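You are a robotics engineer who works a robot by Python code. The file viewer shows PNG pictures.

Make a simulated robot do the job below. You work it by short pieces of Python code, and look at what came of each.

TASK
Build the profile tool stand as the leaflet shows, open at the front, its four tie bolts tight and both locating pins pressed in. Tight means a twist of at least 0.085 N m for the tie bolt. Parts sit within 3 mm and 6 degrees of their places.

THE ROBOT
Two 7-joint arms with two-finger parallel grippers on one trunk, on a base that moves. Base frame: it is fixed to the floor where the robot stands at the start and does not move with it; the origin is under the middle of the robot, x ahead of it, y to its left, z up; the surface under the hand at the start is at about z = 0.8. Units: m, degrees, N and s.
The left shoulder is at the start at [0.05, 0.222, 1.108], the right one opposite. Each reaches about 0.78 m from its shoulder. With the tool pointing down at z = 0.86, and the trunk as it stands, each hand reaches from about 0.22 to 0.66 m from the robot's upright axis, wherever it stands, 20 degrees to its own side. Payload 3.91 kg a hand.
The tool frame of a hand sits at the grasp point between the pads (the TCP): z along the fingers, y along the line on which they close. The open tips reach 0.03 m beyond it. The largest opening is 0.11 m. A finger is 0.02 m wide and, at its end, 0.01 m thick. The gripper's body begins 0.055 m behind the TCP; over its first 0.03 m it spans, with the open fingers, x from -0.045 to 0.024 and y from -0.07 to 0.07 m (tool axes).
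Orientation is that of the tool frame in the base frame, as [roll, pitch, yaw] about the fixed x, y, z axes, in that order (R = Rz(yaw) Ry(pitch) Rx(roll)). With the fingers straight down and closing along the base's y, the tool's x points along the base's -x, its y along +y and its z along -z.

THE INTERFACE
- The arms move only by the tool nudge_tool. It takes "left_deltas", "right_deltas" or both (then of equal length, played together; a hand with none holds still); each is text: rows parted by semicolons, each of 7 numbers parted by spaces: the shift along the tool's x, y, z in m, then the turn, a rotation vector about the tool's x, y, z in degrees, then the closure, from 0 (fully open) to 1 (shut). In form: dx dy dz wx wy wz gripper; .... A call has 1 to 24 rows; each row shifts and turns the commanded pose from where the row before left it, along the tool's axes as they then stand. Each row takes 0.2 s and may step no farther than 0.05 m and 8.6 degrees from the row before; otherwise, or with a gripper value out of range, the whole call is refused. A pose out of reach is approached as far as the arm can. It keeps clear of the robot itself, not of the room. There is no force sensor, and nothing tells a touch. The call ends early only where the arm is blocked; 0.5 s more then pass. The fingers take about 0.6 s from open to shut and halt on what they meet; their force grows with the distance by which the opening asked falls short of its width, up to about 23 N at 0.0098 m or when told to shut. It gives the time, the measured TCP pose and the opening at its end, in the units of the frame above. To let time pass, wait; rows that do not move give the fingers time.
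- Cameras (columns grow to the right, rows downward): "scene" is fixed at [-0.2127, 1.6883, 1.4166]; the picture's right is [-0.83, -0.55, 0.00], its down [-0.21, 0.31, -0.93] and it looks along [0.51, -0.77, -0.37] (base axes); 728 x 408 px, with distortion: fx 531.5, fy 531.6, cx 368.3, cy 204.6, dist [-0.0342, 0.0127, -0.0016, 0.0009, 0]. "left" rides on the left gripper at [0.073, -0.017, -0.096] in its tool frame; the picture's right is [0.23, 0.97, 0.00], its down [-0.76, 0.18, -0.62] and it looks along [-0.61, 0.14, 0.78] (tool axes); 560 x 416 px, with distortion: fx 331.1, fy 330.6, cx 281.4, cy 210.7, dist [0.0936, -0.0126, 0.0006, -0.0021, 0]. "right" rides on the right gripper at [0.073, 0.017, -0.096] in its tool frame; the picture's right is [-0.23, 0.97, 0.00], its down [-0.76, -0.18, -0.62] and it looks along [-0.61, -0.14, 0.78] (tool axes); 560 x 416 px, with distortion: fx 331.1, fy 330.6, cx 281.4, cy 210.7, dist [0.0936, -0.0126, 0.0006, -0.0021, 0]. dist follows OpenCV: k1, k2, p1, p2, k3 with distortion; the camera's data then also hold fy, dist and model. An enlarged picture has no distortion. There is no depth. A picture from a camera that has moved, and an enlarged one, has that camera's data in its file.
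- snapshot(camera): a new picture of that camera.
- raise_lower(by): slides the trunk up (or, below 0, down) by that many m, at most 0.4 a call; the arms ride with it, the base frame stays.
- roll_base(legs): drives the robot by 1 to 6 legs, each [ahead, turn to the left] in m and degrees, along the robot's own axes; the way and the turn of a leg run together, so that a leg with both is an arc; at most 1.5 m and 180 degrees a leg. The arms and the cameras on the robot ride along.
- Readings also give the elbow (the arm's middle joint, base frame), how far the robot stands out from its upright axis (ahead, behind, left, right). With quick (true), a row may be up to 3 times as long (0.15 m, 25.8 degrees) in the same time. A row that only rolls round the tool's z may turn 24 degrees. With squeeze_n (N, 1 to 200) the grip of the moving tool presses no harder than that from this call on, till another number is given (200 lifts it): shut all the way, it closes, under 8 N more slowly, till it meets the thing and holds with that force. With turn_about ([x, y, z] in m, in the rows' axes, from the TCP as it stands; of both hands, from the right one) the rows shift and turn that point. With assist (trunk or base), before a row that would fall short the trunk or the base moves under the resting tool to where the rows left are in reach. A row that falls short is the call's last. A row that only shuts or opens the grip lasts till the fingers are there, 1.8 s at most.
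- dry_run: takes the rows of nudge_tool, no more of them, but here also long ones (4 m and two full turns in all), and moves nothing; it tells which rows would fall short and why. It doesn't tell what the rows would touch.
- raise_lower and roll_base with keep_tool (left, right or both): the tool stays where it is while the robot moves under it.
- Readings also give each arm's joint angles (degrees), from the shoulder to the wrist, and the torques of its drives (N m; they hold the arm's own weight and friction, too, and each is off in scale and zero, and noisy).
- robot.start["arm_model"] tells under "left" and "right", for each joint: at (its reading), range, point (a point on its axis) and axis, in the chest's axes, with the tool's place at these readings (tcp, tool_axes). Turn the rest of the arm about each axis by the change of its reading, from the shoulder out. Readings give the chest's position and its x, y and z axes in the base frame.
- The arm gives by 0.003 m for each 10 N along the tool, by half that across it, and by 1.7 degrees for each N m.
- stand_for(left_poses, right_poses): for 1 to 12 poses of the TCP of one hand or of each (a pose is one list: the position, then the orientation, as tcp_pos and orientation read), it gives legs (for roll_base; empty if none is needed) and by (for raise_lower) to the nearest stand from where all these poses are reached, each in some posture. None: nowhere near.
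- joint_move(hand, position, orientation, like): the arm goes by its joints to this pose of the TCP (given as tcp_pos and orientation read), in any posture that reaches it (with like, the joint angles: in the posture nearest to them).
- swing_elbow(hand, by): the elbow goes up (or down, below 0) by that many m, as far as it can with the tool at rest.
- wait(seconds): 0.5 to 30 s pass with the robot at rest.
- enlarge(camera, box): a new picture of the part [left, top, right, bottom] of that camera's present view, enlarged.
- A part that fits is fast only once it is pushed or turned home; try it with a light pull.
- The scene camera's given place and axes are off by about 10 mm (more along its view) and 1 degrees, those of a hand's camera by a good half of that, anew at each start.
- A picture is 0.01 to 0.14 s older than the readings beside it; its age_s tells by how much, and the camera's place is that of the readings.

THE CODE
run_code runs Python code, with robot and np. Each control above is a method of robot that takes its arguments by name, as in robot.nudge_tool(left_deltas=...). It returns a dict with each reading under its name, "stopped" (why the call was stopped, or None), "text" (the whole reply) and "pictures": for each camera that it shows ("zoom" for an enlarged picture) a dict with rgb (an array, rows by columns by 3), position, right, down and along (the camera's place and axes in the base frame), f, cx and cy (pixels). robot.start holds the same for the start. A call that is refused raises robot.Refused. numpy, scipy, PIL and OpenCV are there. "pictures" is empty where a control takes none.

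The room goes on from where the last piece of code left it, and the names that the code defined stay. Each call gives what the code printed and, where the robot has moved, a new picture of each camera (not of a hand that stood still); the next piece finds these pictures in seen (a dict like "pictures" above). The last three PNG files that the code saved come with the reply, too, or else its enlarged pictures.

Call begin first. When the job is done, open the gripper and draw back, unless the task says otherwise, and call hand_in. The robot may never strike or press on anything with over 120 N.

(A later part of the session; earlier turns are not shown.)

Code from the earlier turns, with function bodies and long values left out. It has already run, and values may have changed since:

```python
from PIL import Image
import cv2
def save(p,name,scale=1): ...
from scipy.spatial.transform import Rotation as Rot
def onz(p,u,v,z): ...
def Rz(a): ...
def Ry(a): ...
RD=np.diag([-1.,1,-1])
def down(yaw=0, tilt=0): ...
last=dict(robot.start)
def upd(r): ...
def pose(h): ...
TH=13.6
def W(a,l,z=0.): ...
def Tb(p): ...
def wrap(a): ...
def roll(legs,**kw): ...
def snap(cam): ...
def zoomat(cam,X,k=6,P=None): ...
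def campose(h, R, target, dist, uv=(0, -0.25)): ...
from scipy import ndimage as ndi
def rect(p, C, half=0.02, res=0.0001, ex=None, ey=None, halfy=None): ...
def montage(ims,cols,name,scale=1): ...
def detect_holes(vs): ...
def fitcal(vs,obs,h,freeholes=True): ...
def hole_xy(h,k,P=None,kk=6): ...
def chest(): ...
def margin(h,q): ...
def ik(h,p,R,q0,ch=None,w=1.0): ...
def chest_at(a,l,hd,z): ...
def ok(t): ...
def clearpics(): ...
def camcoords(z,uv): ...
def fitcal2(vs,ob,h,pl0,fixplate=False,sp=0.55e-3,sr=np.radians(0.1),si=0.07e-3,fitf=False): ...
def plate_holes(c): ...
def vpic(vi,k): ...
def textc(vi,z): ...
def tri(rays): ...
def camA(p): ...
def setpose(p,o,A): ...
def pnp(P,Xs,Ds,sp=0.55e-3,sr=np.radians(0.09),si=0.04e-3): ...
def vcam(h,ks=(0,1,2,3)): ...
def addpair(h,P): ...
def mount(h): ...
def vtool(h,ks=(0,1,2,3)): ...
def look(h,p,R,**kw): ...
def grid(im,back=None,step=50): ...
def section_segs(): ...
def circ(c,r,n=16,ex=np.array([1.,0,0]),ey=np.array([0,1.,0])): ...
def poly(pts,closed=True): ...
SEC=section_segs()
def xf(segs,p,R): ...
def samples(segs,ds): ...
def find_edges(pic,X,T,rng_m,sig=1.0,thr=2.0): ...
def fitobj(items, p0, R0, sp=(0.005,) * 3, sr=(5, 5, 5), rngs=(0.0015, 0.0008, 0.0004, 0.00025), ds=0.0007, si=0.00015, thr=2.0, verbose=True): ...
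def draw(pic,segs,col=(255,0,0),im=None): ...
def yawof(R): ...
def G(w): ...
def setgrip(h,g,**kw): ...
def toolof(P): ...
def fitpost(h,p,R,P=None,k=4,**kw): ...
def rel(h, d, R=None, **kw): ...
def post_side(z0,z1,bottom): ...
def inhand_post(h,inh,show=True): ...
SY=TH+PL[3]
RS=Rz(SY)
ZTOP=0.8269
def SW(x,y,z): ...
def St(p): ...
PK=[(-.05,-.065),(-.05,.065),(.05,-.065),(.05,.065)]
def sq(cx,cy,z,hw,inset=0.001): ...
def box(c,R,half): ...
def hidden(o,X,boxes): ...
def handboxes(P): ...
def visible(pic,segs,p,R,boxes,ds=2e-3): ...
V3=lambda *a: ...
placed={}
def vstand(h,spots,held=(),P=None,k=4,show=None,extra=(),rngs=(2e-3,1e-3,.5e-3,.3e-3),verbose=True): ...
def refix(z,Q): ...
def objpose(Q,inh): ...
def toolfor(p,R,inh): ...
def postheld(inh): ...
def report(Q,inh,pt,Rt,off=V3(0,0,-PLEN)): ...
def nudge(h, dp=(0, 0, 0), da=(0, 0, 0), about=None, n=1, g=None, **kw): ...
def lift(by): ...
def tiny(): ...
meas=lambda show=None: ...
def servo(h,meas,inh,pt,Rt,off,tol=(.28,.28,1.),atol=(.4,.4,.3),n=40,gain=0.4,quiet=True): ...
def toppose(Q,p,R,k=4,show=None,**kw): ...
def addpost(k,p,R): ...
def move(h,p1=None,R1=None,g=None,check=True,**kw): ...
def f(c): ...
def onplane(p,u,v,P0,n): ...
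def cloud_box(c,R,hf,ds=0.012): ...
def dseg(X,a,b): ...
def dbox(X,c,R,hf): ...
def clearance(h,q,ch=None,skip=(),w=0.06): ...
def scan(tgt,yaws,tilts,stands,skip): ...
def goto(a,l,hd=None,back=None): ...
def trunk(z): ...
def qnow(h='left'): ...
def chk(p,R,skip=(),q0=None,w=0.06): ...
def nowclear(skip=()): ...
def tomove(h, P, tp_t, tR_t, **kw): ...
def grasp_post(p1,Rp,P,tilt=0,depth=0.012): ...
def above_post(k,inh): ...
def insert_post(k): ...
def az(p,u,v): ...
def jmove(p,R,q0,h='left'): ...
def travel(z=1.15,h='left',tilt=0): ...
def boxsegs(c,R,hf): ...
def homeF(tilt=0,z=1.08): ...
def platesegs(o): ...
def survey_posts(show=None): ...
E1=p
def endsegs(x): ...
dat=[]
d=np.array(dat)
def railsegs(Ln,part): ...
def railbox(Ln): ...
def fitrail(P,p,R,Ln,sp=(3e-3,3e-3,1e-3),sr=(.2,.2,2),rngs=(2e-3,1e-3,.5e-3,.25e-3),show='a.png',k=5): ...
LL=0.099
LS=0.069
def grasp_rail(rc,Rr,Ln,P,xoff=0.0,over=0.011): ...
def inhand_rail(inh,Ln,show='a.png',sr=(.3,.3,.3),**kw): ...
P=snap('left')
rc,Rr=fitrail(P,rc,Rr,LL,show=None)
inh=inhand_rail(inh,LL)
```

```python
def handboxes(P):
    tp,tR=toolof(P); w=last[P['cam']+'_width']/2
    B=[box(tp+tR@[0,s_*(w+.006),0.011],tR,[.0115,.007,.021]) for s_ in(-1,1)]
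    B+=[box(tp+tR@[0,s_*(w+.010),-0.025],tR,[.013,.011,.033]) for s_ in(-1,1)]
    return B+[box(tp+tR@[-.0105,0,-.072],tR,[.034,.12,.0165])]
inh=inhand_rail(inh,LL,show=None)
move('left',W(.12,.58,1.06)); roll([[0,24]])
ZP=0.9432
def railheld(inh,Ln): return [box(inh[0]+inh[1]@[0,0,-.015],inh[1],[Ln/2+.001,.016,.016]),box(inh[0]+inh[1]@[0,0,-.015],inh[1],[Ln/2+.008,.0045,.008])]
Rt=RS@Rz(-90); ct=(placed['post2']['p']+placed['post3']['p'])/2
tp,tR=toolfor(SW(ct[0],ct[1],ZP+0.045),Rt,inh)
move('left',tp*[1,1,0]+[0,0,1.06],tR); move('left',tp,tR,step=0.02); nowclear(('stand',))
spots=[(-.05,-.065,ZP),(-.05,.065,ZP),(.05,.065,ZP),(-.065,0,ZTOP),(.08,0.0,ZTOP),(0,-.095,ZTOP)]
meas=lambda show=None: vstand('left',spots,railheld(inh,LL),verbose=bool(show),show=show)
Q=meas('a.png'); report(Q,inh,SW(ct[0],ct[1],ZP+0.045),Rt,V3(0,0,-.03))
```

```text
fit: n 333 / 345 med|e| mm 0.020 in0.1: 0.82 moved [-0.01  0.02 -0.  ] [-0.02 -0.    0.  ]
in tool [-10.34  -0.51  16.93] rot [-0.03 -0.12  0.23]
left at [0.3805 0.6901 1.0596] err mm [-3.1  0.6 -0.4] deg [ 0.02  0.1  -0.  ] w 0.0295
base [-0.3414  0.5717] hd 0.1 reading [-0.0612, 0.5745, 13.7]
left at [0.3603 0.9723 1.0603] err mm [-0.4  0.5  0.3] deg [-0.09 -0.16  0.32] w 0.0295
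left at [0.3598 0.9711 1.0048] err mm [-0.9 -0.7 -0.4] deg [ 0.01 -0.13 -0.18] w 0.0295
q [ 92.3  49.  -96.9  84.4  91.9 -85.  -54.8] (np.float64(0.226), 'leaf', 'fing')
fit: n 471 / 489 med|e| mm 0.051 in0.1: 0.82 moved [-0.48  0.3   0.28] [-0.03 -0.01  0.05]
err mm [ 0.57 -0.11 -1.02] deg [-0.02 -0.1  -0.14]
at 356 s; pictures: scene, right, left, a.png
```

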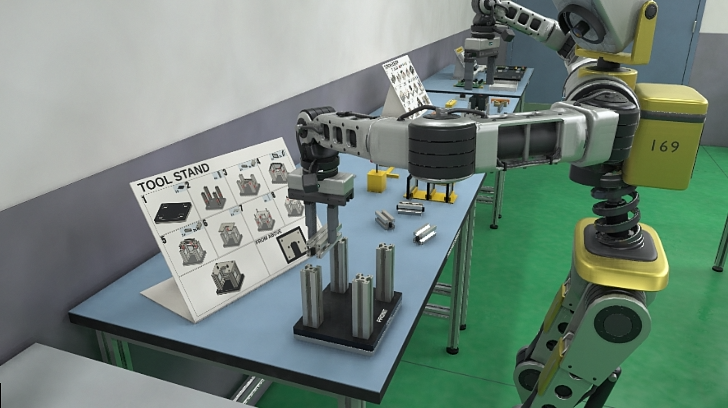

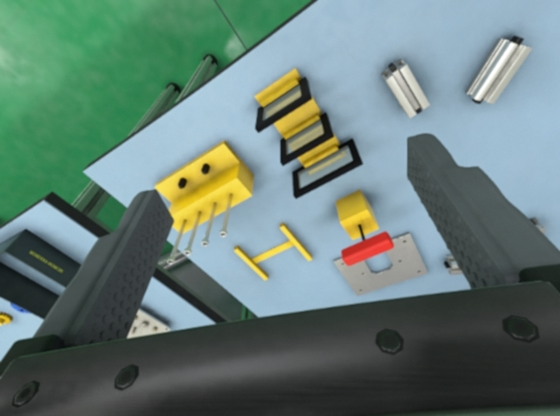

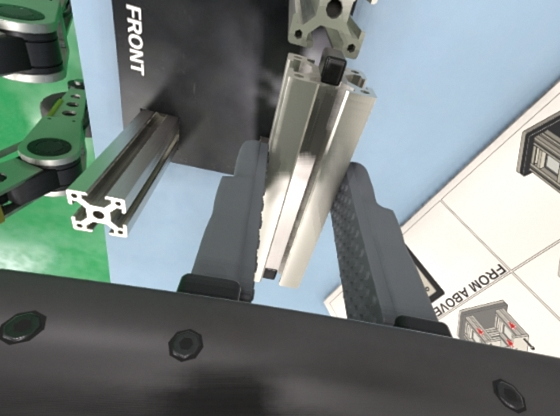

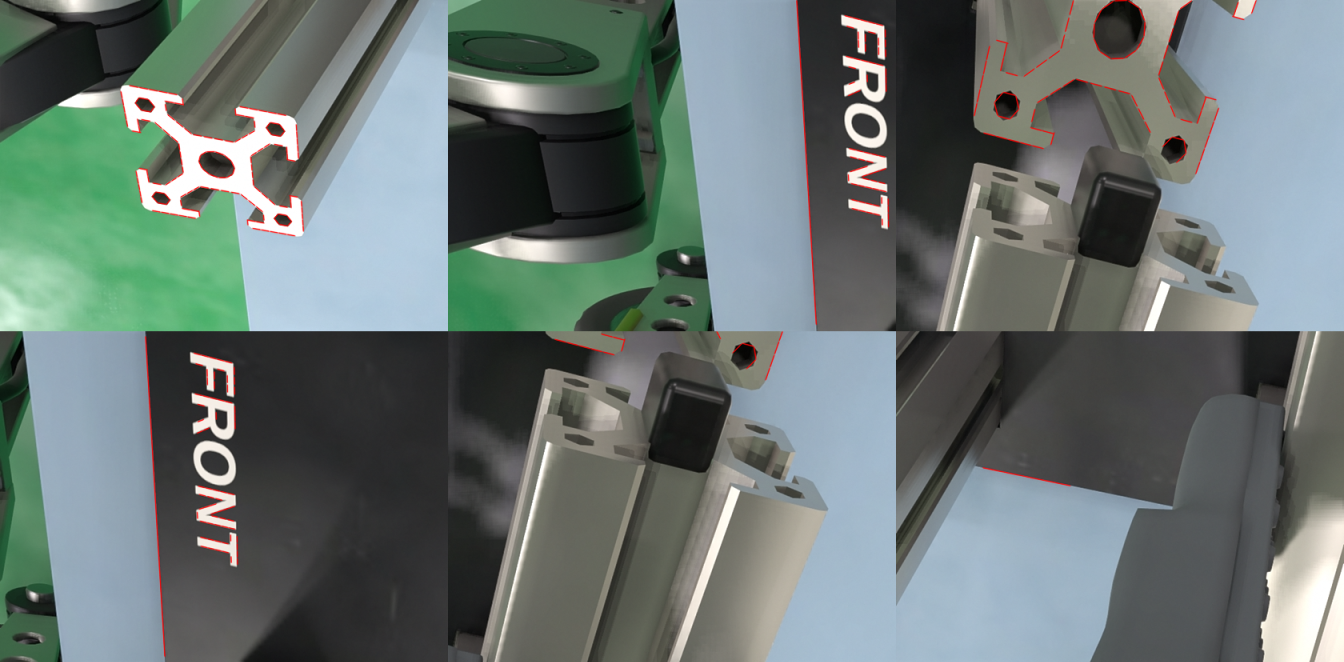

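```python
RB=V3(0,0,-.03)
def railtgt(ct,Rt,dx,dz,pitch):
    R=Rt@Ry(pitch); pb=SW(ct[0],ct[1],ZP+dz/1000)+Rt[:,0]*dx/1000; return pb-R@RB,R
def tolv(Rt,along,across,z):
    ax=np.abs(RS.T@Rt[:,0]); return (along if ax[0]>.5 else across, along if ax[1]>.5 else across, z)
def railrep(Q,inh,ct,Rt,Ln):
    p,R=objpose(Q,inh); c0=SW(ct[0],ct[1],ZP)
    print(' near/far bottom (along,across,z):',[(Rt.T@(p+R@[sx*Ln/2,0,-.03]-c0)*1000).round(2) for sx in(-1,1)])
def enter_rail(ct,Rt,Ln,inhfit):
    global inh
    pitch=np.degrees(np.arcsin(0.0022/(Ln/2)))
    tp,tR=toolfor(*railtgt(ct,Rt,-.7,9,pitch),inh); tomove('left',meas(),tp,tR)
    okk,Q=servo('left',meas,inh,*railtgt(ct,Rt,-.7,5.2,pitch),RB,tol=tolv(Rt,.4,.6,1.2),atol=(.4,.4,.3))
    if not okk: return False
    p,R=objpose(Q,inh); lift(-((p+R@RB)[2]-ZP)); inh=inhfit(inh); Q=meas(); railrep(Q,inh,ct,Rt,Ln)
    p,R=objpose(Q,inh)
    if (p+R@[Ln/2,0,-.03])[2]>ZP-0.001: print('far end not in'); return False
    okk,Q=servo('left',meas,inh,*railtgt(ct,Rt,.75,0,pitch),RB,tol=tolv(Rt,.45,.5,.9),atol=(.5,.5,.35))
    if not okk: return False
    p,R=objpose(Q,inh); lift(-((p+R@RB)[2]-ZP+0.0043)); inh=inhfit(inh); Q=meas(); railrep(Q,inh,ct,Rt,Ln)
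    p,R=objpose(Q,inh)
    if (p+R@[-Ln/2,0,-.03])[2]>ZP-0.001: print('near end not in'); return False
    okk,Q=servo('left',meas,inh,*railtgt(ct,Rt,0,-4.8,0),RB,tol=tolv(Rt,.5,.45,1.2),atol=(.4,.4,.3))
    inh=inhfit(inh); railrep(Q,inh,ct,Rt,Ln); return okk
spots=[(-.05,-.065,ZP),(.05,.065,ZP),(-.065,0,ZTOP)]
print(enter_rail(ct,Rt,LL,lambda i: inhand_rail(i,LL,show=None,sr=(1,1,.5))))
Q=meas('a.png'); save(zoomat('scene',SW(.05,0,.94),6),'b.png')
```

```text
left at [0.361  0.9691 0.999 ] err mm [ 1.4 -0.6 -1.3] deg [-0.05  0.41 -0.22] w 0.0295
servo ok 1 [-0.52  0.02  0.34] [ 0.21 -0.1  -0.17]
fit: n 333 / 345 med|e| mm 0.022 in0.1: 0.95 moved [0.15 0.02 0.07] [-0.02  0.13  0.14]
in tool [-10.36  -0.35  16.86] rot [ 0.11 -0.11  0.09]
 near/far bottom (along,across,z): [array([-50.19,  -0.09,   2.54]), array([48.69, -0.14, -2.3 ])]
servo ok 2 [-0.22  0.05  0.18] [ 0.24  0.01 -0.02]
fit: n 332 / 347 med|e| mm 0.022 in0.1: 0.95 moved [ 0.01 -0.01 -0.03] [-0.02 -0.01 -0.01]
in tool [-10.37  -0.35  16.89] rot [ 0.11 -0.13  0.1 ]
 near/far bottom (along,across,z): [array([-48.82,  -0.06,  -2.1 ]), array([50.06, -0.1 , -6.88])]
servo ok 3 [0.3  0.39 0.43] [ 0.22 -0.13 -0.04]
fit: n 330 / 347 med|e| mm 0.026 in0.1: 0.89 moved [0.02 0.   0.02] [-0.01  0.03  0.01]
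in tool [-10.37  -0.34  16.87] rot [ 0.13 -0.13  0.1 ]
 near/far bottom (along,across,z): [array([-49.9 ,   0.32,  -4.16]), array([49.1 ,  0.26, -4.54])]
True
fit: n 331 / 339 med|e| mm 0.052 in0.1: 0.79 moved [-0.16 -0.96 -0.57] [-0.14 -0.05  0.09]
at 361 s; pictures: scene, right, left, a.png, b.png
```

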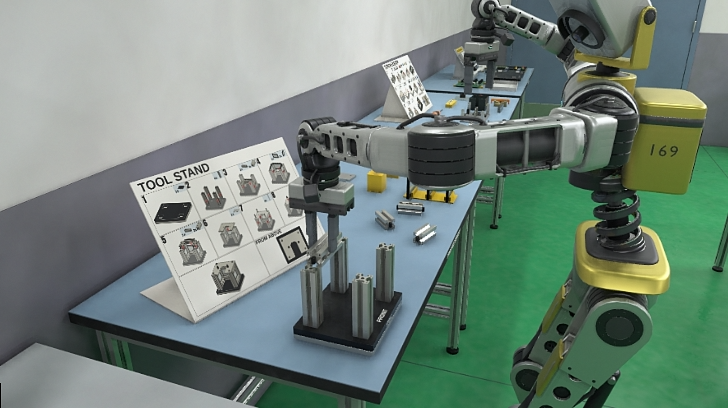

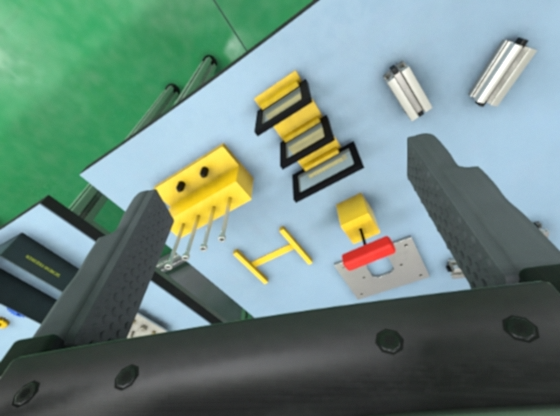

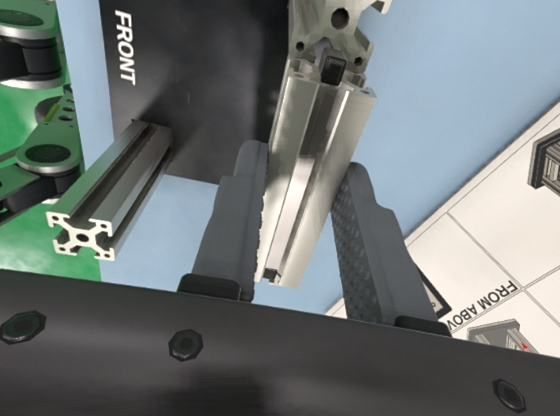

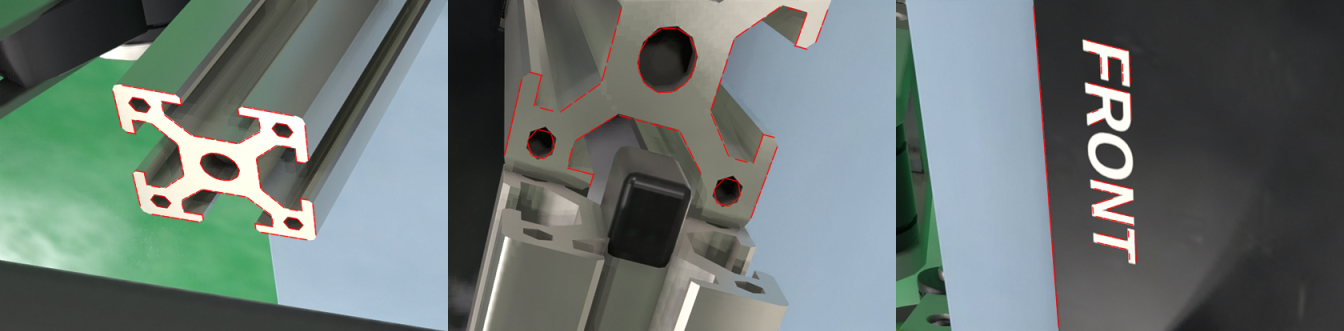

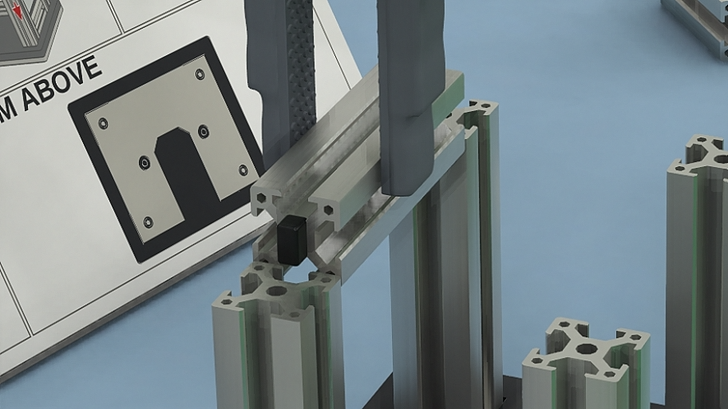

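```python
def slide(dzs,Ln,lim=0.8):
    global inh
    for dz in dzs:
        i0=inh; lift(-dz); i1=inhand_rail(inh,Ln,show=None,sr=(1,1,.5)); 
        sl=np.linalg.norm(i1[0]-i0[0])*1000; an=np.degrees(np.linalg.norm(Rot.from_matrix(i1[1]@i0[1].T).as_rotvec())); inh=i1
        print('tcp z',pose('left')[0][2],'rail bottom z',round((pose('left')[0]+pose('left')[1]@(inh[0]+inh[1]@RB))[2],4),'slip',round(sl,2),round(an,2))
        if sl>lim or an>0.8: print('SLIP'); return False
    return True
print(slide([0.007,0.02,0.03,0.03],LL))
save(zoomat('scene',SW(.05,0.03,.94),5),'b.png')
```

```text
fit: n 266 / 347 med|e| mm 0.028 in0.1: 0.89 moved [-0.02  0.07  0.13] [0.04 0.18 0.01]
in tool [-10.3   -0.34  16.74] rot [ 0.3  -0.05  0.09]
tcp z 0.9799 rail bottom z 0.9331 slip 0.15 0.18
fit: n 197 / 348 med|e| mm 0.008 in0.1: 0.88 moved [-0.1   0.12  0.55] [ 0.61 -0.2   0.07]
in tool [-10.15  -0.41  16.2 ] rot [-0.05  0.5   0.02]
tcp z 0.9585 rail bottom z 0.9122 slip 0.57 0.65
fit: n 149 / 348 med|e| mm 0.027 in0.1: 0.78 moved [ 0.14  0.25 -0.7 ] [-1.47  0.95 -0.23]
in tool [-9.95 -0.22 16.9 ] rot [ 1.22 -0.71  0.26]
tcp z 0.9288 rail bottom z 0.8818 slip 0.76 1.76
SLIP
False
at 363 s; pictures: scene, right, left, b.png
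```

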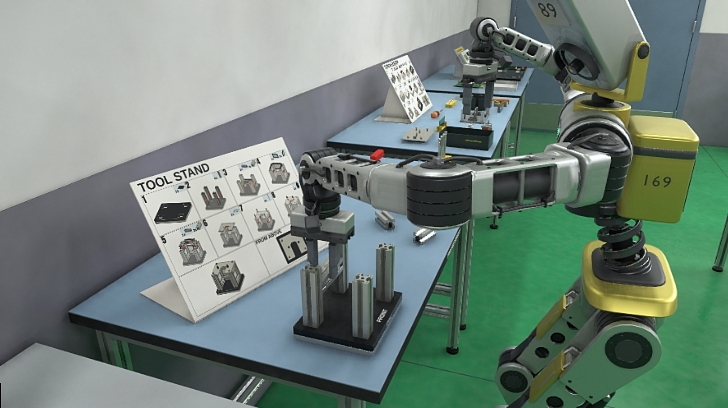

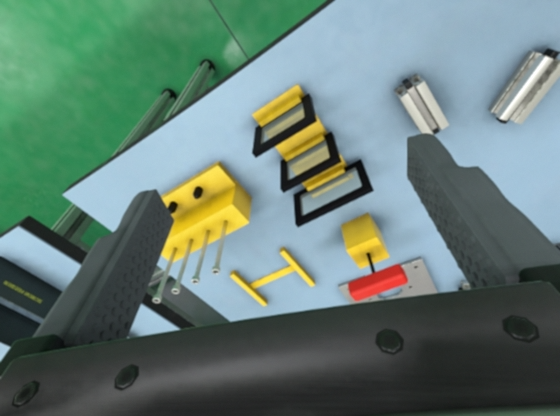

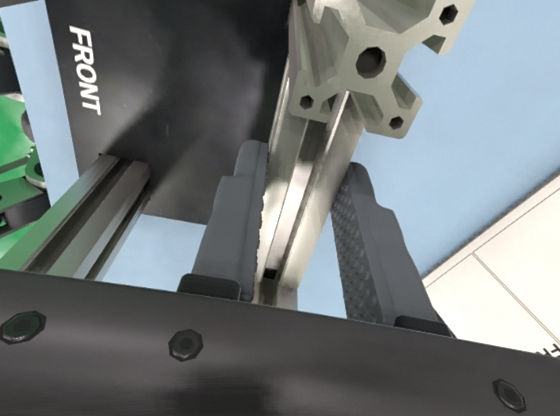

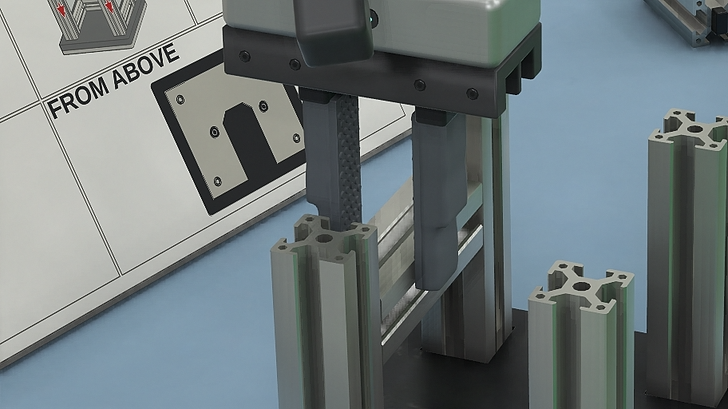

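```python
inh=(V3(-10.37,-.34,16.87)/1000,Rot.from_rotvec(np.radians([.13,-.13,.1])).as_matrix()@RD)
def tongue_px(inh,Ln):
    P=snap('left'); p,R=objpose(P,inh); X=p+R@[Ln/2+.002,0,-.0085]; z=zoomat('left',X,6,P)
    im,back=rect(z,X,0.008,1e-4,R[:,0],-R[:,1]); g=cv2.GaussianBlur(im.astype(np.float32).max(2),(0,0),2)
    m=g<max(g.min()+22,g.min()*1.7); lab,n=ndi.label(m); sz=ndi.sum(m,lab,range(1,n+1)); v,u=ndi.center_of_mass(lab==1+np.argmax(sz))
    return np.array([u-80,v-80])*0.1,sz.max()
def slide(dzs,Ln,lim=1.2):
    t0,s0=tongue_px(inh,Ln); print(t0.round(2),s0)
    for dz in dzs:
        lift(-dz); t1,s1=tongue_px(inh,Ln); p,R=pose('left')
        print('tcp z',p[2],'rail bottom z',round((p+R@(inh[0]+inh[1]@RB))[2],4),'tongue',t1.round(2),s1)
        if np.linalg.norm(t1-t0)>lim: print('SLIP?'); return False
    return True
print(slide([0.02,0.02],LL)); nowclear(('stand',))
z=zoomat('scene',SW(.05,0.05,.94),6); save(z,'b.png')
```

```text
[ 0.4  -0.07] 4421.0
tcp z 0.9086 rail bottom z 0.8617 tongue [ 0.1  -0.05] 4819.0
tcp z 0.8874 rail bottom z 0.8405 tongue [ 0.03 -0.02] 4924.0
True
q [ 92.5  48.9 -98.8  84.7  91.8 -83.3 -54.5] (np.float64(0.155), 'table', 'wrist')
at 365 s; pictures: scene, right, left, b.png
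```

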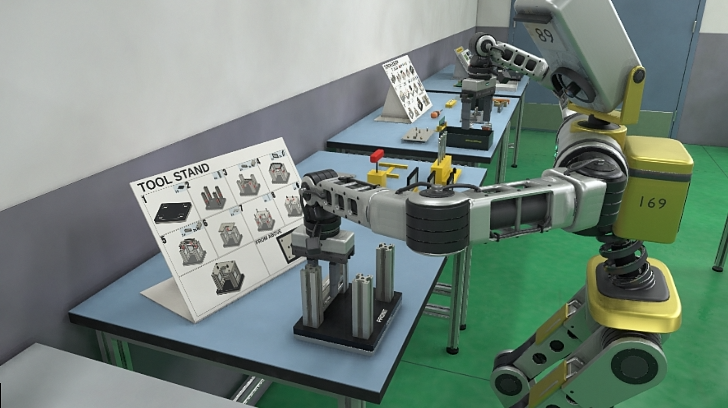

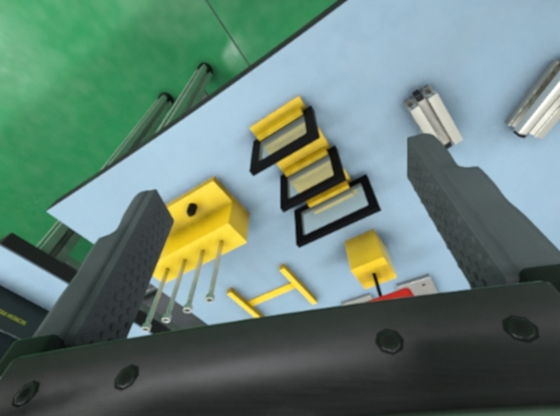

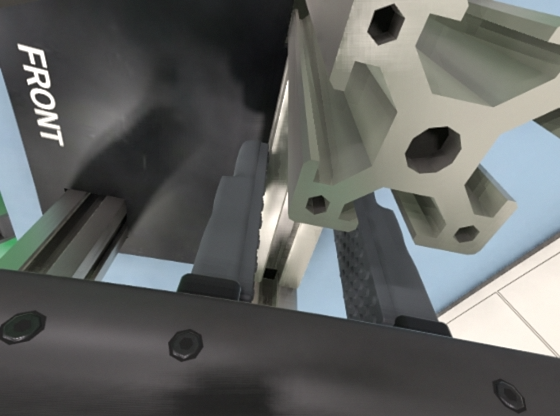

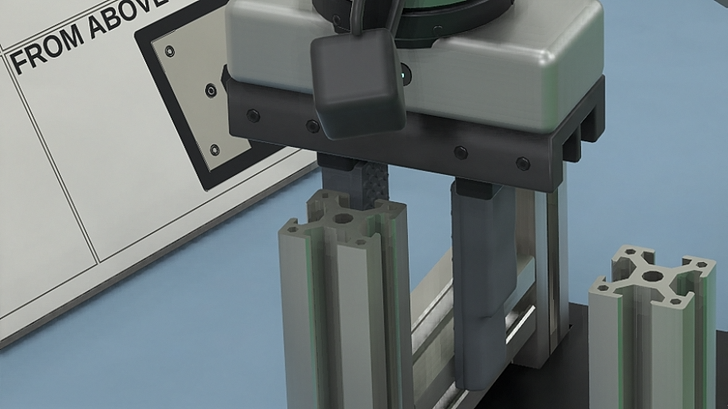

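```python
print(slide([0.009,0.0055],LL))
setgrip('left',G(0.034)); setgrip('left',G(0.046)); lift(0.06); lift(0.06); trunk(1.21)
placed['rail_back']=dict(boxes=[box(V3(.05,0,.842),np.eye(3),[.016,.05,.016])])
save(zoomat('scene',SW(.05,0.0,.88),5),'b.png')
def survey_posts(show=None):
    for k in range(4): placed['post%d'%k].pop('segs',None)
    Q=vstand('left',[(-.062,0,ZTOP),(.07,0,ZTOP),(0,-.095,ZTOP),(0,.095,ZTOP)],show=show)
    for k in range(4):
        p,R=toppose(Q,SW(*PK[k],.9431),RS,k=5,verbose=False)
        p=Q['position']+(p-Q['position'])*(ZP-Q['position'][2])/(p[2]-Q['position'][2]); addpost(k,p,R)
    for k in range(4): placed['post%d'%k]['segs']=xf(SEC,placed['post%d'%k]['p'],placed['post%d'%k]['R'])
    print(np.array([placed['post%d'%k]['p'][:2] for k in range(4)]).T*1000); return Q
def look_stand():
    move('left',SW(-.03,0,1.06),down(SY-10,-12),g=0,verbose=False); return survey_posts()
Q=look_stand()
```

```text
[ 0.02 -0.01] 4896.0
tcp z 0.8793 rail bottom z 0.8324 tongue [0.01 0.02] 4671.0
tcp z 0.8747 rail bottom z 0.8278 tongue [-0.28  0.68] 3010.0
True
width 0.0341
width 0.0465
fit: n 150 / 150 med|e| mm 0.031 in0.1: 0.95 moved [ 0.38  1.14 -0.66] [0.   0.02 0.02]
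top [-49.81 -65.07 943.89] [ 0.02 -0.03 -0.05]
top [-50.24  65.26 943.41] [-0.02 -0.03  0.04]
top [ 50.17 -64.78 943.16] [-0.01 -0.1   0.12]
top [ 50.26  64.97 943.12] [-0.06 -0.08  0.06]
[[-49.7137 -50.2094  50.1469  50.2164]
 [-65.2349  65.3329 -64.7693  64.9427]]
at 373 s; pictures: scene, right, left, b.png
```

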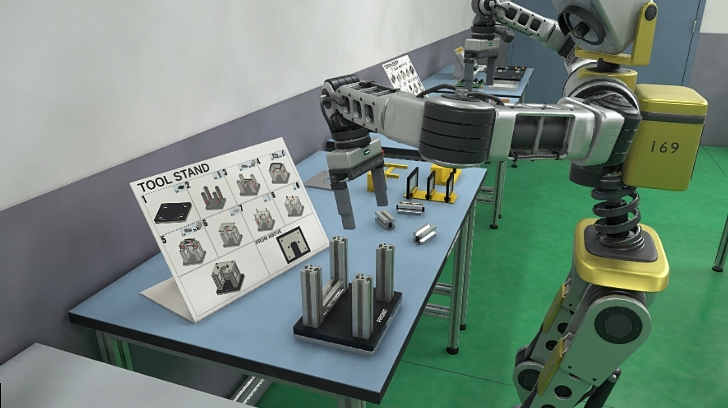

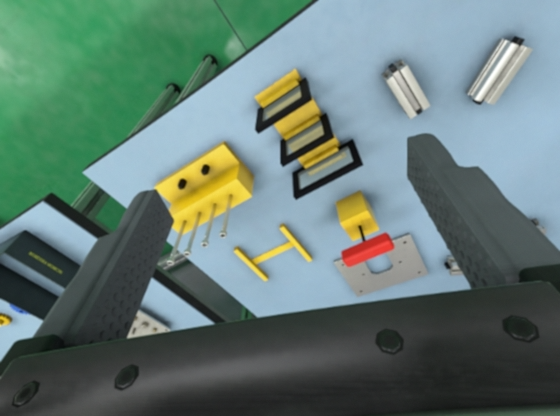

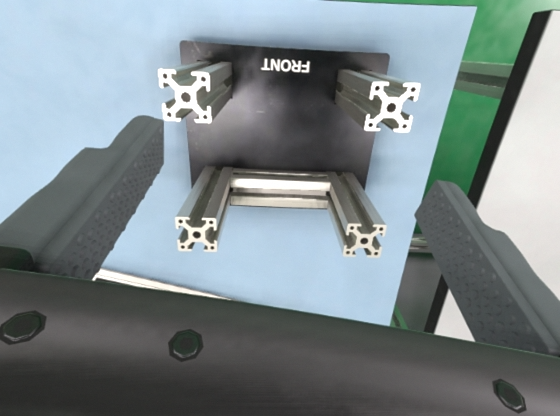

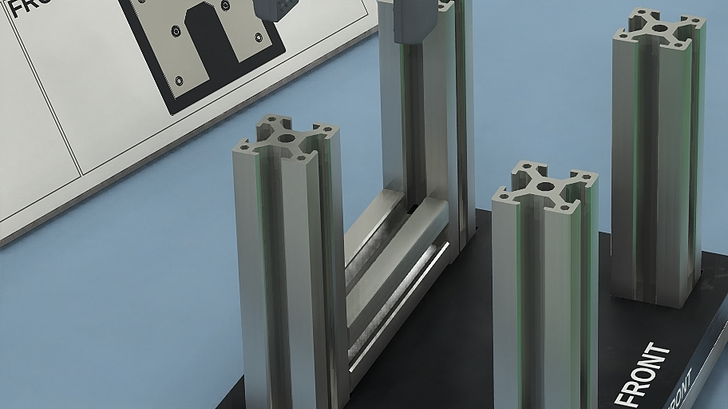

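```python
move('left',W(.08,.80,1.08),down(TH-5)); roll([[0,-48]])
PA=look('left',W(.09,.40,1.0),down(TH-30,-12)); nowclear()
im,back=rect(PA,W(0.12,0.36,0.831),0.15,3e-4,halfy=0.13); Image.fromarray(grid(im,step=100)).save('a.png')
```

```text
left at [0.2949 0.8924 1.0812] err mm [ 1.9 -1.6  1.2] deg [0.2  0.03 0.2 ] w 0.1102
base [-0.3401  0.5735] hd -48.2 reading [-0.0621, 0.5704, -34.6]
left at [0.3963 0.5077 0.9982] err mm [-0.5  0.2 -1.8] deg [-0.25  0.18  0.06] w 0.1102
q [ 93.3  48.3 -99.2 100.6 102.2 -87.   69.2] (np.float64(0.153), 'panels', 'fing')
at 378 s; pictures: scene, right, left, a.png
```

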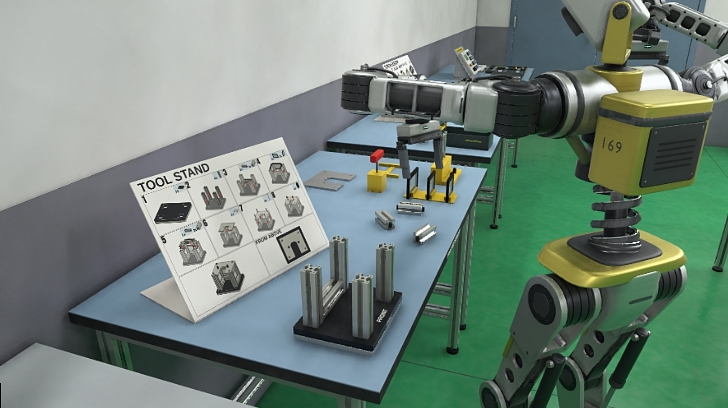

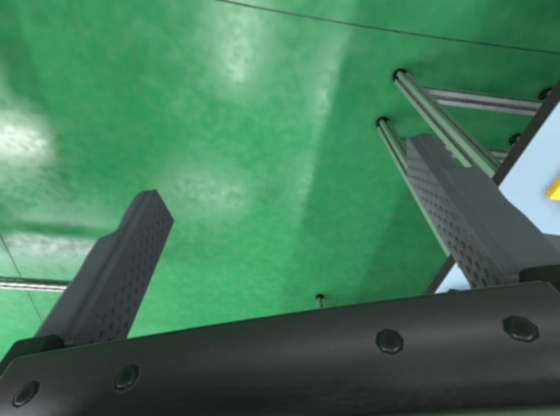

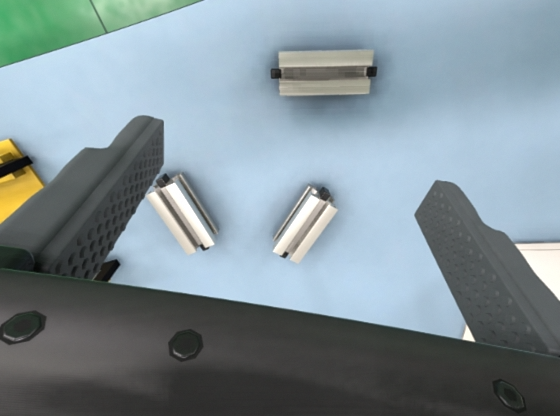

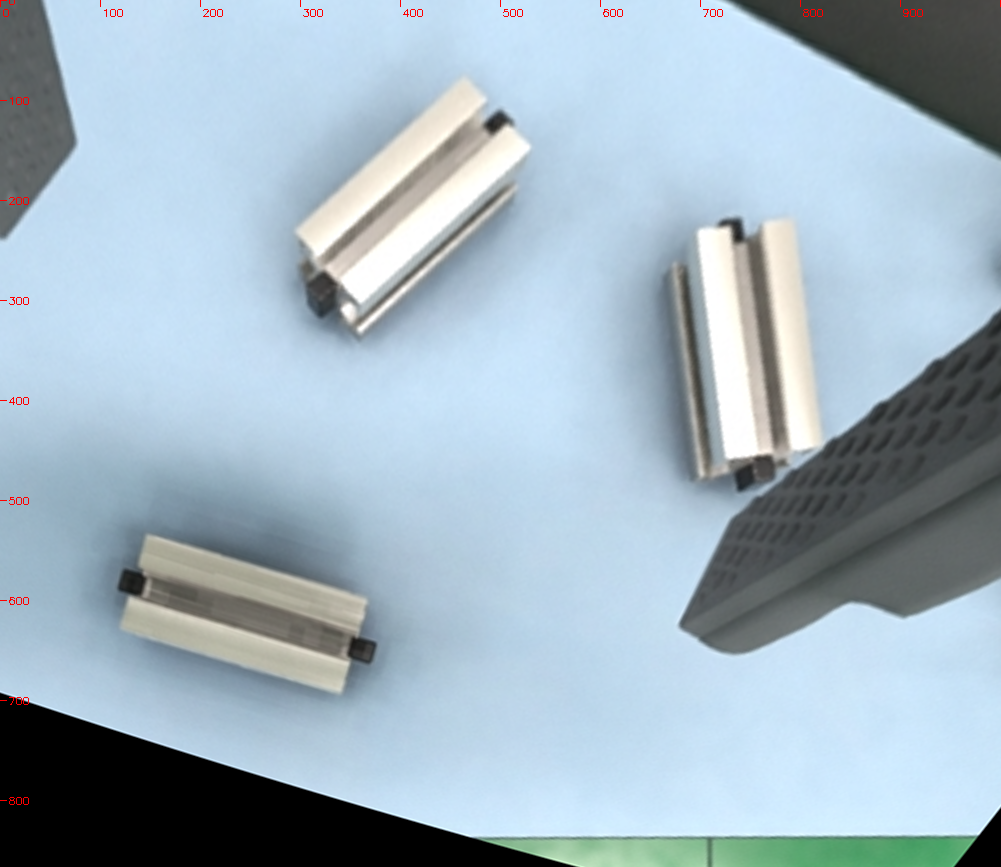

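```python
def railfrom(back,a,b):
    A_,B_=back(*a),back(*b); d=B_-A_; return (A_+B_)/2,Rz(np.degrees(np.arctan2(d[1],d[0])))
rails=dict(r2=railfrom(back,(328,270),(498,112)),r3=railfrom(back,(773,454),(745,224)),r4=railfrom(back,(133,581),(355,645)))
for n,(p,R) in rails.items(): print(n,Tb(p),wrap(yawof(R)-TH))
def elbow_up(zmin):
    if last['left_elbow'][2]<zmin-0.01: upd(robot.swing_elbow(hand='left',by=float(zmin-last['left_elbow'][2])))
def pick_rail(n,Ln,xoff,over):
    rc,Rr=rails[n]
    move('left',rc*[1,1,0]+[0,0,0.98],Rr@RD,g=G(0.06),verbose=False); elbow_up(last['chest position'][2]-0.02)
    P=look('left',rc-Rr[:,0]*0.015+[0,0,0.06],Rr@RD); nowclear()
    rc,Rr=fitrail(P,rc,Rr,Ln,show='b.png',rngs=(3e-3,1.5e-3,.8e-3,.4e-3,.25e-3)); print(Tb(rc),wrap(yawof(Rr)-TH))
    if abs(rc[2]-.831)>0.0025: raise RuntimeError('bad fit')
    inh=grasp_rail(rc,Rr,Ln,P,xoff=xoff,over=over); return inhand_rail(inh,Ln)
inh=pick_rail('r2',LS,0.0,0.008)
```

```text
r2 [0.1926 0.3861 0.831 ] -47.09525256462385
r3 [0.1482 0.2823 0.831 ] 6.940983428742527
r4 [0.066  0.4368 0.831 ] -106.0816519568137
left at [0.487  0.5264 0.8936] err mm [-0.3 -0.   2.6] deg [ 0.06  0.08 -0.1 ] w 0.0599
q [  84.4   48.3 -105.2   87.3   87.1  -70.5   40.9] (np.float64(0.128), 'panels', 'body')
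fit: n 383 / 389 med|e| mm 0.021 in0.1: 0.86 moved [ 1.36  1.76 -0.  ] [-0.15 -0.07 -0.45]
[0.1943 0.3875 0.831 ] -47.5413214787323
left at [0.4988 0.5192 0.8535] err mm [-1.5 -0.2  0.6] deg [0.04 0.13 0.4 ] w 0.0482
q [  78.6   43.7 -105.4   78.2   86.3  -65.7   37.3] (np.float64(0.107), 'panels', 'body')
fit: n 369 / 377 med|e| mm 0.022 in0.1: 0.89 moved [-1.78  0.13  0.53] [0.01 0.05 0.02]
to go [-1.3 -0.3 -0.2]
width 0.0351
width 0.029
fit: n 253 / 364 med|e| mm 0.049 in0.1: 0.70 moved [ 0.48 -2.24  1.16] [-0.22 -0.08 -0.12]
left at [0.5006 0.5182 0.8929] err mm [ 1.6 -0.7 -0.9] deg [0. 0. 0.] w 0.029
fit: n 352 / 361 med|e| mm 0.019 in0.1: 0.94 moved [ 0.8  -0.37 -0.82] [0.11 0.16 0.01]
in tool [-1.01 -0.24 21.95] rot [ 0.16 -0.2  -0.11]
at 383 s; pictures: scene, left, b.png, a.png
```

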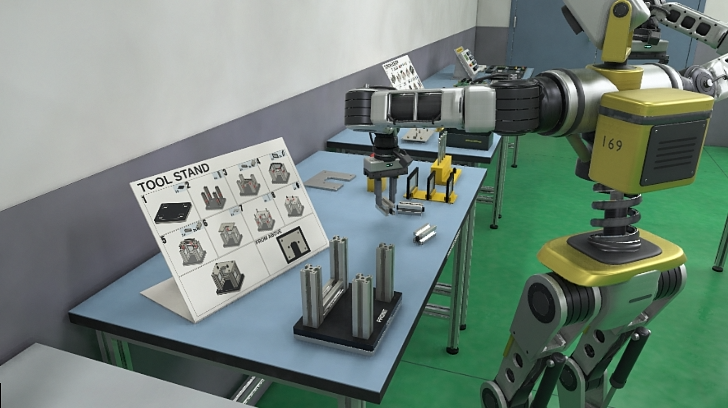

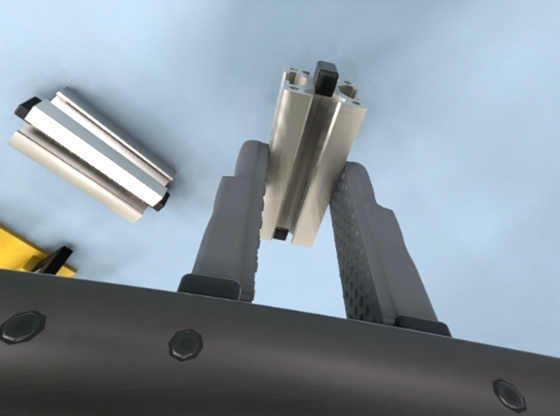

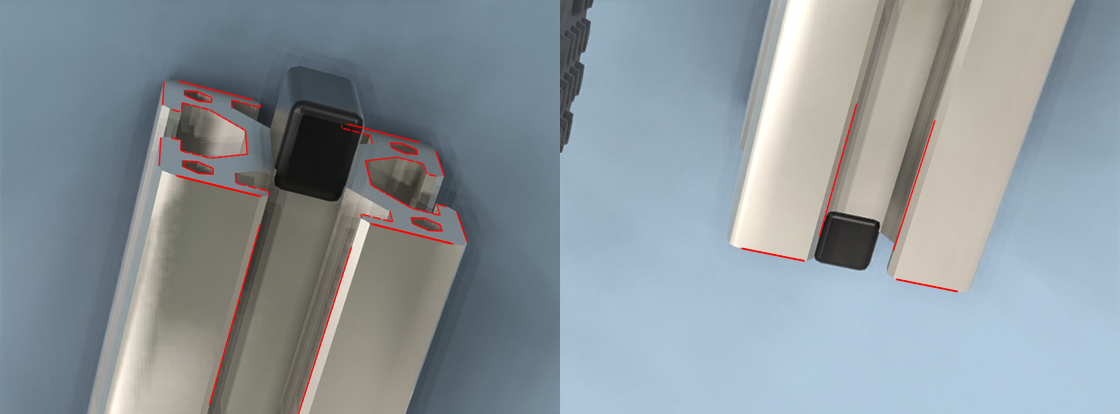

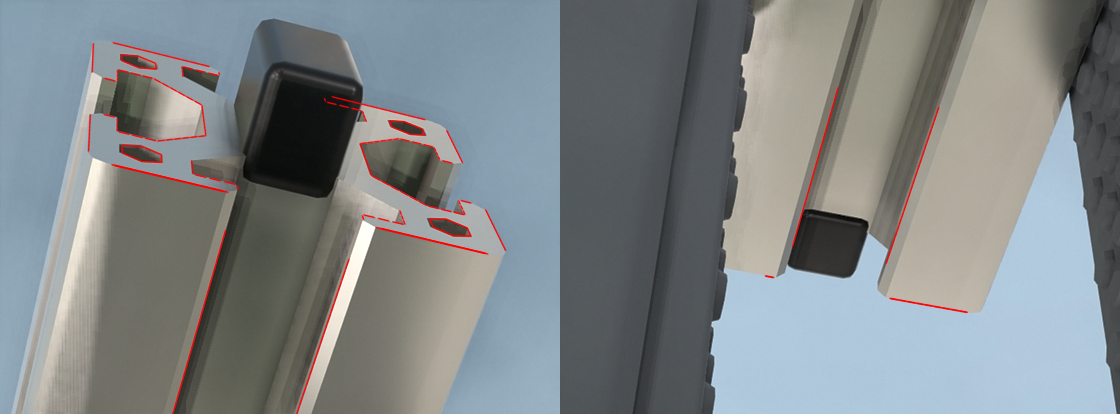

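```python
def to_stand(z=1.07):
    p,R=pose('left'); move('left',p*[1,1,0]+[0,0,z],verbose=False)
    c,A=chest(); q=c+A@[0.42,0.25,0]; q[2]=z; move('left',q,A@RD,verbose=False); goto(-0.34,0.57,0)
def over_gap(ka,kb,yaw,inh,dz=0.045):
    ct=(placed['post%d'%ka]['p']+placed['post%d'%kb]['p'])/2
    d=placed['post%d'%kb]['p']-placed['post%d'%ka]['p']; Rt=RS@Rz(np.degrees(np.arctan2(d[1],d[0]))); print('gap',np.linalg.norm(d)*1000-30,'yaw',yawof(RS.T@Rt))
    tp,tR=toolfor(SW(ct[0],ct[1],ZP+dz),Rt,inh)
    move('left',tp*[1,1,0]+[0,0,max(1.06,tp[2]+.02)],tR,verbose=False); elbow_up(1.19); move('left',tp,tR,step=0.02); nowclear(('stand',)); return ct,Rt
to_stand(); inh=inhand_rail(inh,LS,show=None)
ct,Rt=over_gap(0,2,0,inh)
spots=[(-.05,-.065,ZP),(.05,.065,ZP),(.05,-.065,ZP),(-.05,.065,ZP),(0.0,-.095,ZTOP),(0,.095,ZTOP)]
meas=lambda show=None: vstand('left',spots,railheld(inh,LS),verbose=bool(show),show=show)
Q=meas('a.png'); report(Q,inh,SW(ct[0],ct[1],ZP+0.045),Rt,RB)
```

```text
base [-0.3426  0.5723] hd -1.1 reading [-0.0628, 0.5691, 12.5]
fit: n 353 / 360 med|e| mm 0.018 in0.1: 0.94 moved [-0.01  0.    0.06] [ 0.    0.01 -0.  ]
in tool [-1.   -0.24 21.89] rot [ 0.15 -0.19 -0.11]
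gap 69.86171195712556 yaw 0.2671270392828291
left at [0.3305 0.8851 1.0111] err mm [ 1.9 -1.6  1. ] deg [-0.22 -0.15 -0.11] w 0.029
q [ 94.8  49.1 -98.6 101.7  92.2 -84.5  53.6] (np.float64(0.269), 'leaf', 'fing')
fit: n 419 / 434 med|e| mm 0.030 in0.1: 0.83 moved [-1.05 -0.6  -0.65] [ 0.1   0.02 -0.  ]
err mm [ 0.85 -1.43  1.05] deg [-0.32 -0.06 -0.04]
at 390 s; pictures: scene, right, left, a.png
```

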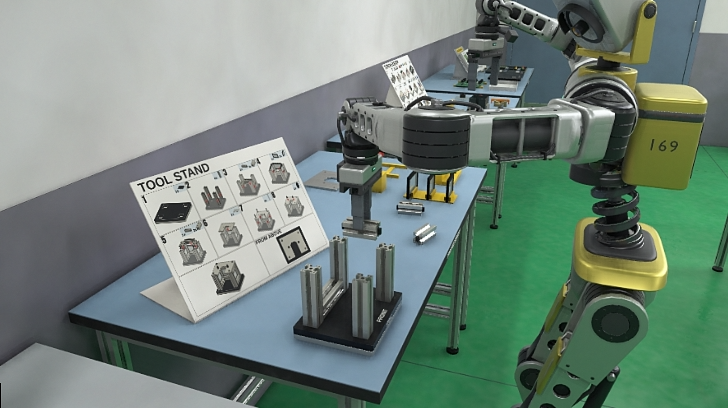

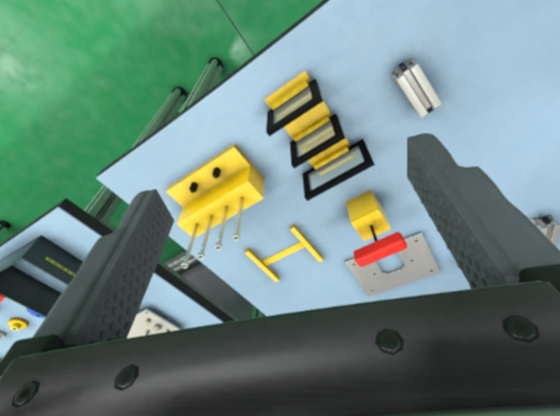

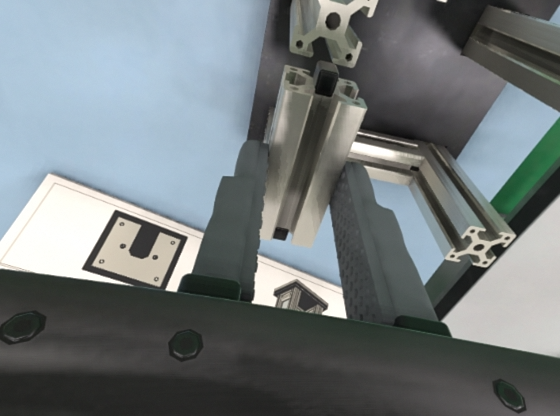

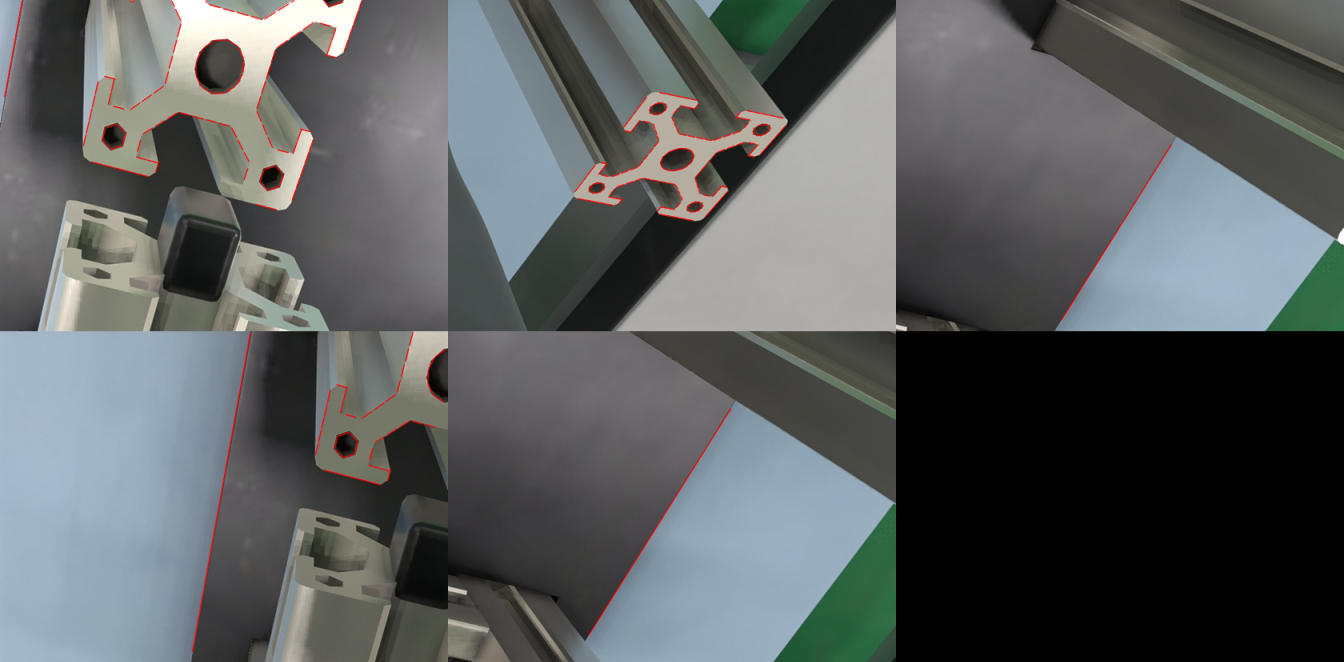

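```python
spots=[(-.05,-.065,ZP),(.05,.065,ZP),(0.0,-.095,ZTOP),(0,.095,ZTOP)]
okk=enter_rail(ct,Rt,LS,lambda i: inhand_rail(i,LS,show=None,sr=(1,1,.5))); print(okk)
if okk:
    Q=meas(); zt=toolof(Q)[0][2]; print(zt)
    print(slide([0.007,0.03,0.03,zt-0.067-0.897],LS)); nowclear(('stand',))
save(zoomat('scene',SW(0,-0.065,.93),6),'b.png')
```

```text
left at [0.331  0.8868 1.0035] err mm [-1.   0.1 -0.5] deg [-0.05  0.19  0.16] w 0.029
servo ok 1 [-0.09  0.47 -0.22] [-0.02 -0.01  0.04]
fit: n 348 / 360 med|e| mm 0.020 in0.1: 0.93 moved [-0.01  0.    0.  ] [-0.04 -0.   -0.  ]
in tool [-0.99 -0.23 21.88] rot [ 0.19 -0.18 -0.1 ]
 near/far bottom (along,across,z): [array([-35.02,  -0.26,   2.86]), array([33.84, -0.24, -1.56])]
servo ok 1 [-0.27  0.15  0.34] [-0.07  0.01  0.04]
fit: n 349 / 360 med|e| mm 0.019 in0.1: 0.93 moved [-0.01  0.01  0.01] [ 0.02 -0.01 -0.01]
in tool [-0.98 -0.22 21.88] rot [ 0.17 -0.2  -0.1 ]
 near/far bottom (along,across,z): [array([-33.97,   0.01,  -2.25]), array([34.89,  0.  , -6.63])]
servo ok 2 [0.34 0.13 0.34] [-0.2   0.29 -0.01]
fit: n 350 / 360 med|e| mm 0.019 in0.1: 0.90 moved [ 0.02  0.   -0.02] [0.03 0.01 0.01]
in tool [-1.   -0.22 21.89] rot [ 0.15 -0.19 -0.11]
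 near/far bottom (along,across,z): [array([-34.16,   0.15,  -4.3 ]), array([34.84,  0.15, -4.65])]
True
0.990624982335073
[-1.71  1.33] 1042.0
tcp z 0.9833 rail bottom z 0.9314 tongue [-1.79  1.42] 904.0
tcp z 0.9531 rail bottom z 0.9012 tongue [0.21 0.15] 4640.0
SLIP?
False
q [  94.5   48.9 -100.4  101.3   91.9  -82.8   53.4] (np.float64(0.222), 'table', 'wrist')
at 396 s; pictures: scene, right, left, b.png
```

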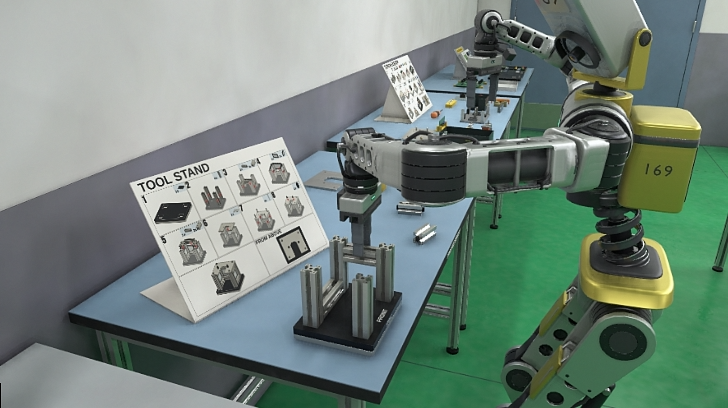

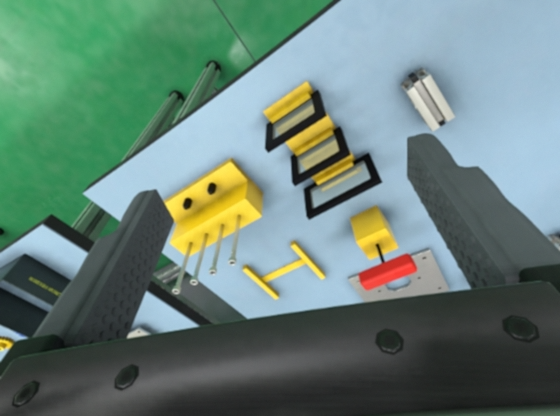

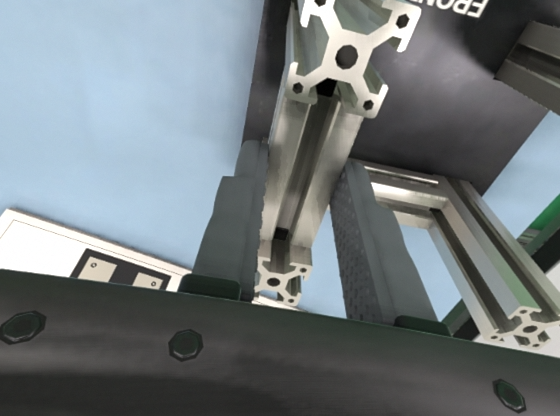

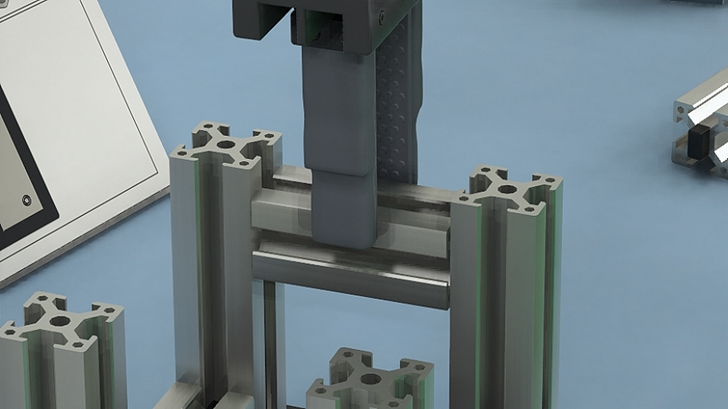

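```python
def slide(dzs,Ln,lim=1.3):
    for dz in dzs:
        lift(-dz); t1,s1=tongue_px(inh,Ln); p,R=pose('left')
        print('tcp z',p[2],'rail bottom z',round((p+R@(inh[0]+inh[1]@RB))[2],4),'tongue',t1.round(2),s1)
        if np.linalg.norm(t1)>lim and s1>2500: print('SLIP?'); return False
    return True
print(slide([0.03,0.026],LS)); nowclear(('stand',))
z=zoomat('scene',SW(0.02,-0.065,.93),6); save(z,'b.png',1.5)
```

```text
tcp z 0.9228 rail bottom z 0.8709 tongue [0.12 0.1 ] 4807.0
tcp z 0.8984 rail bottom z 0.8465 tongue [0.08 0.12] 4709.0
True
q [  94.4   49.  -100.4  101.3   91.8  -82.8   53.3] (np.float64(0.165), 'table', 'wrist')
at 398 s; pictures: scene, right, left, b.png
```

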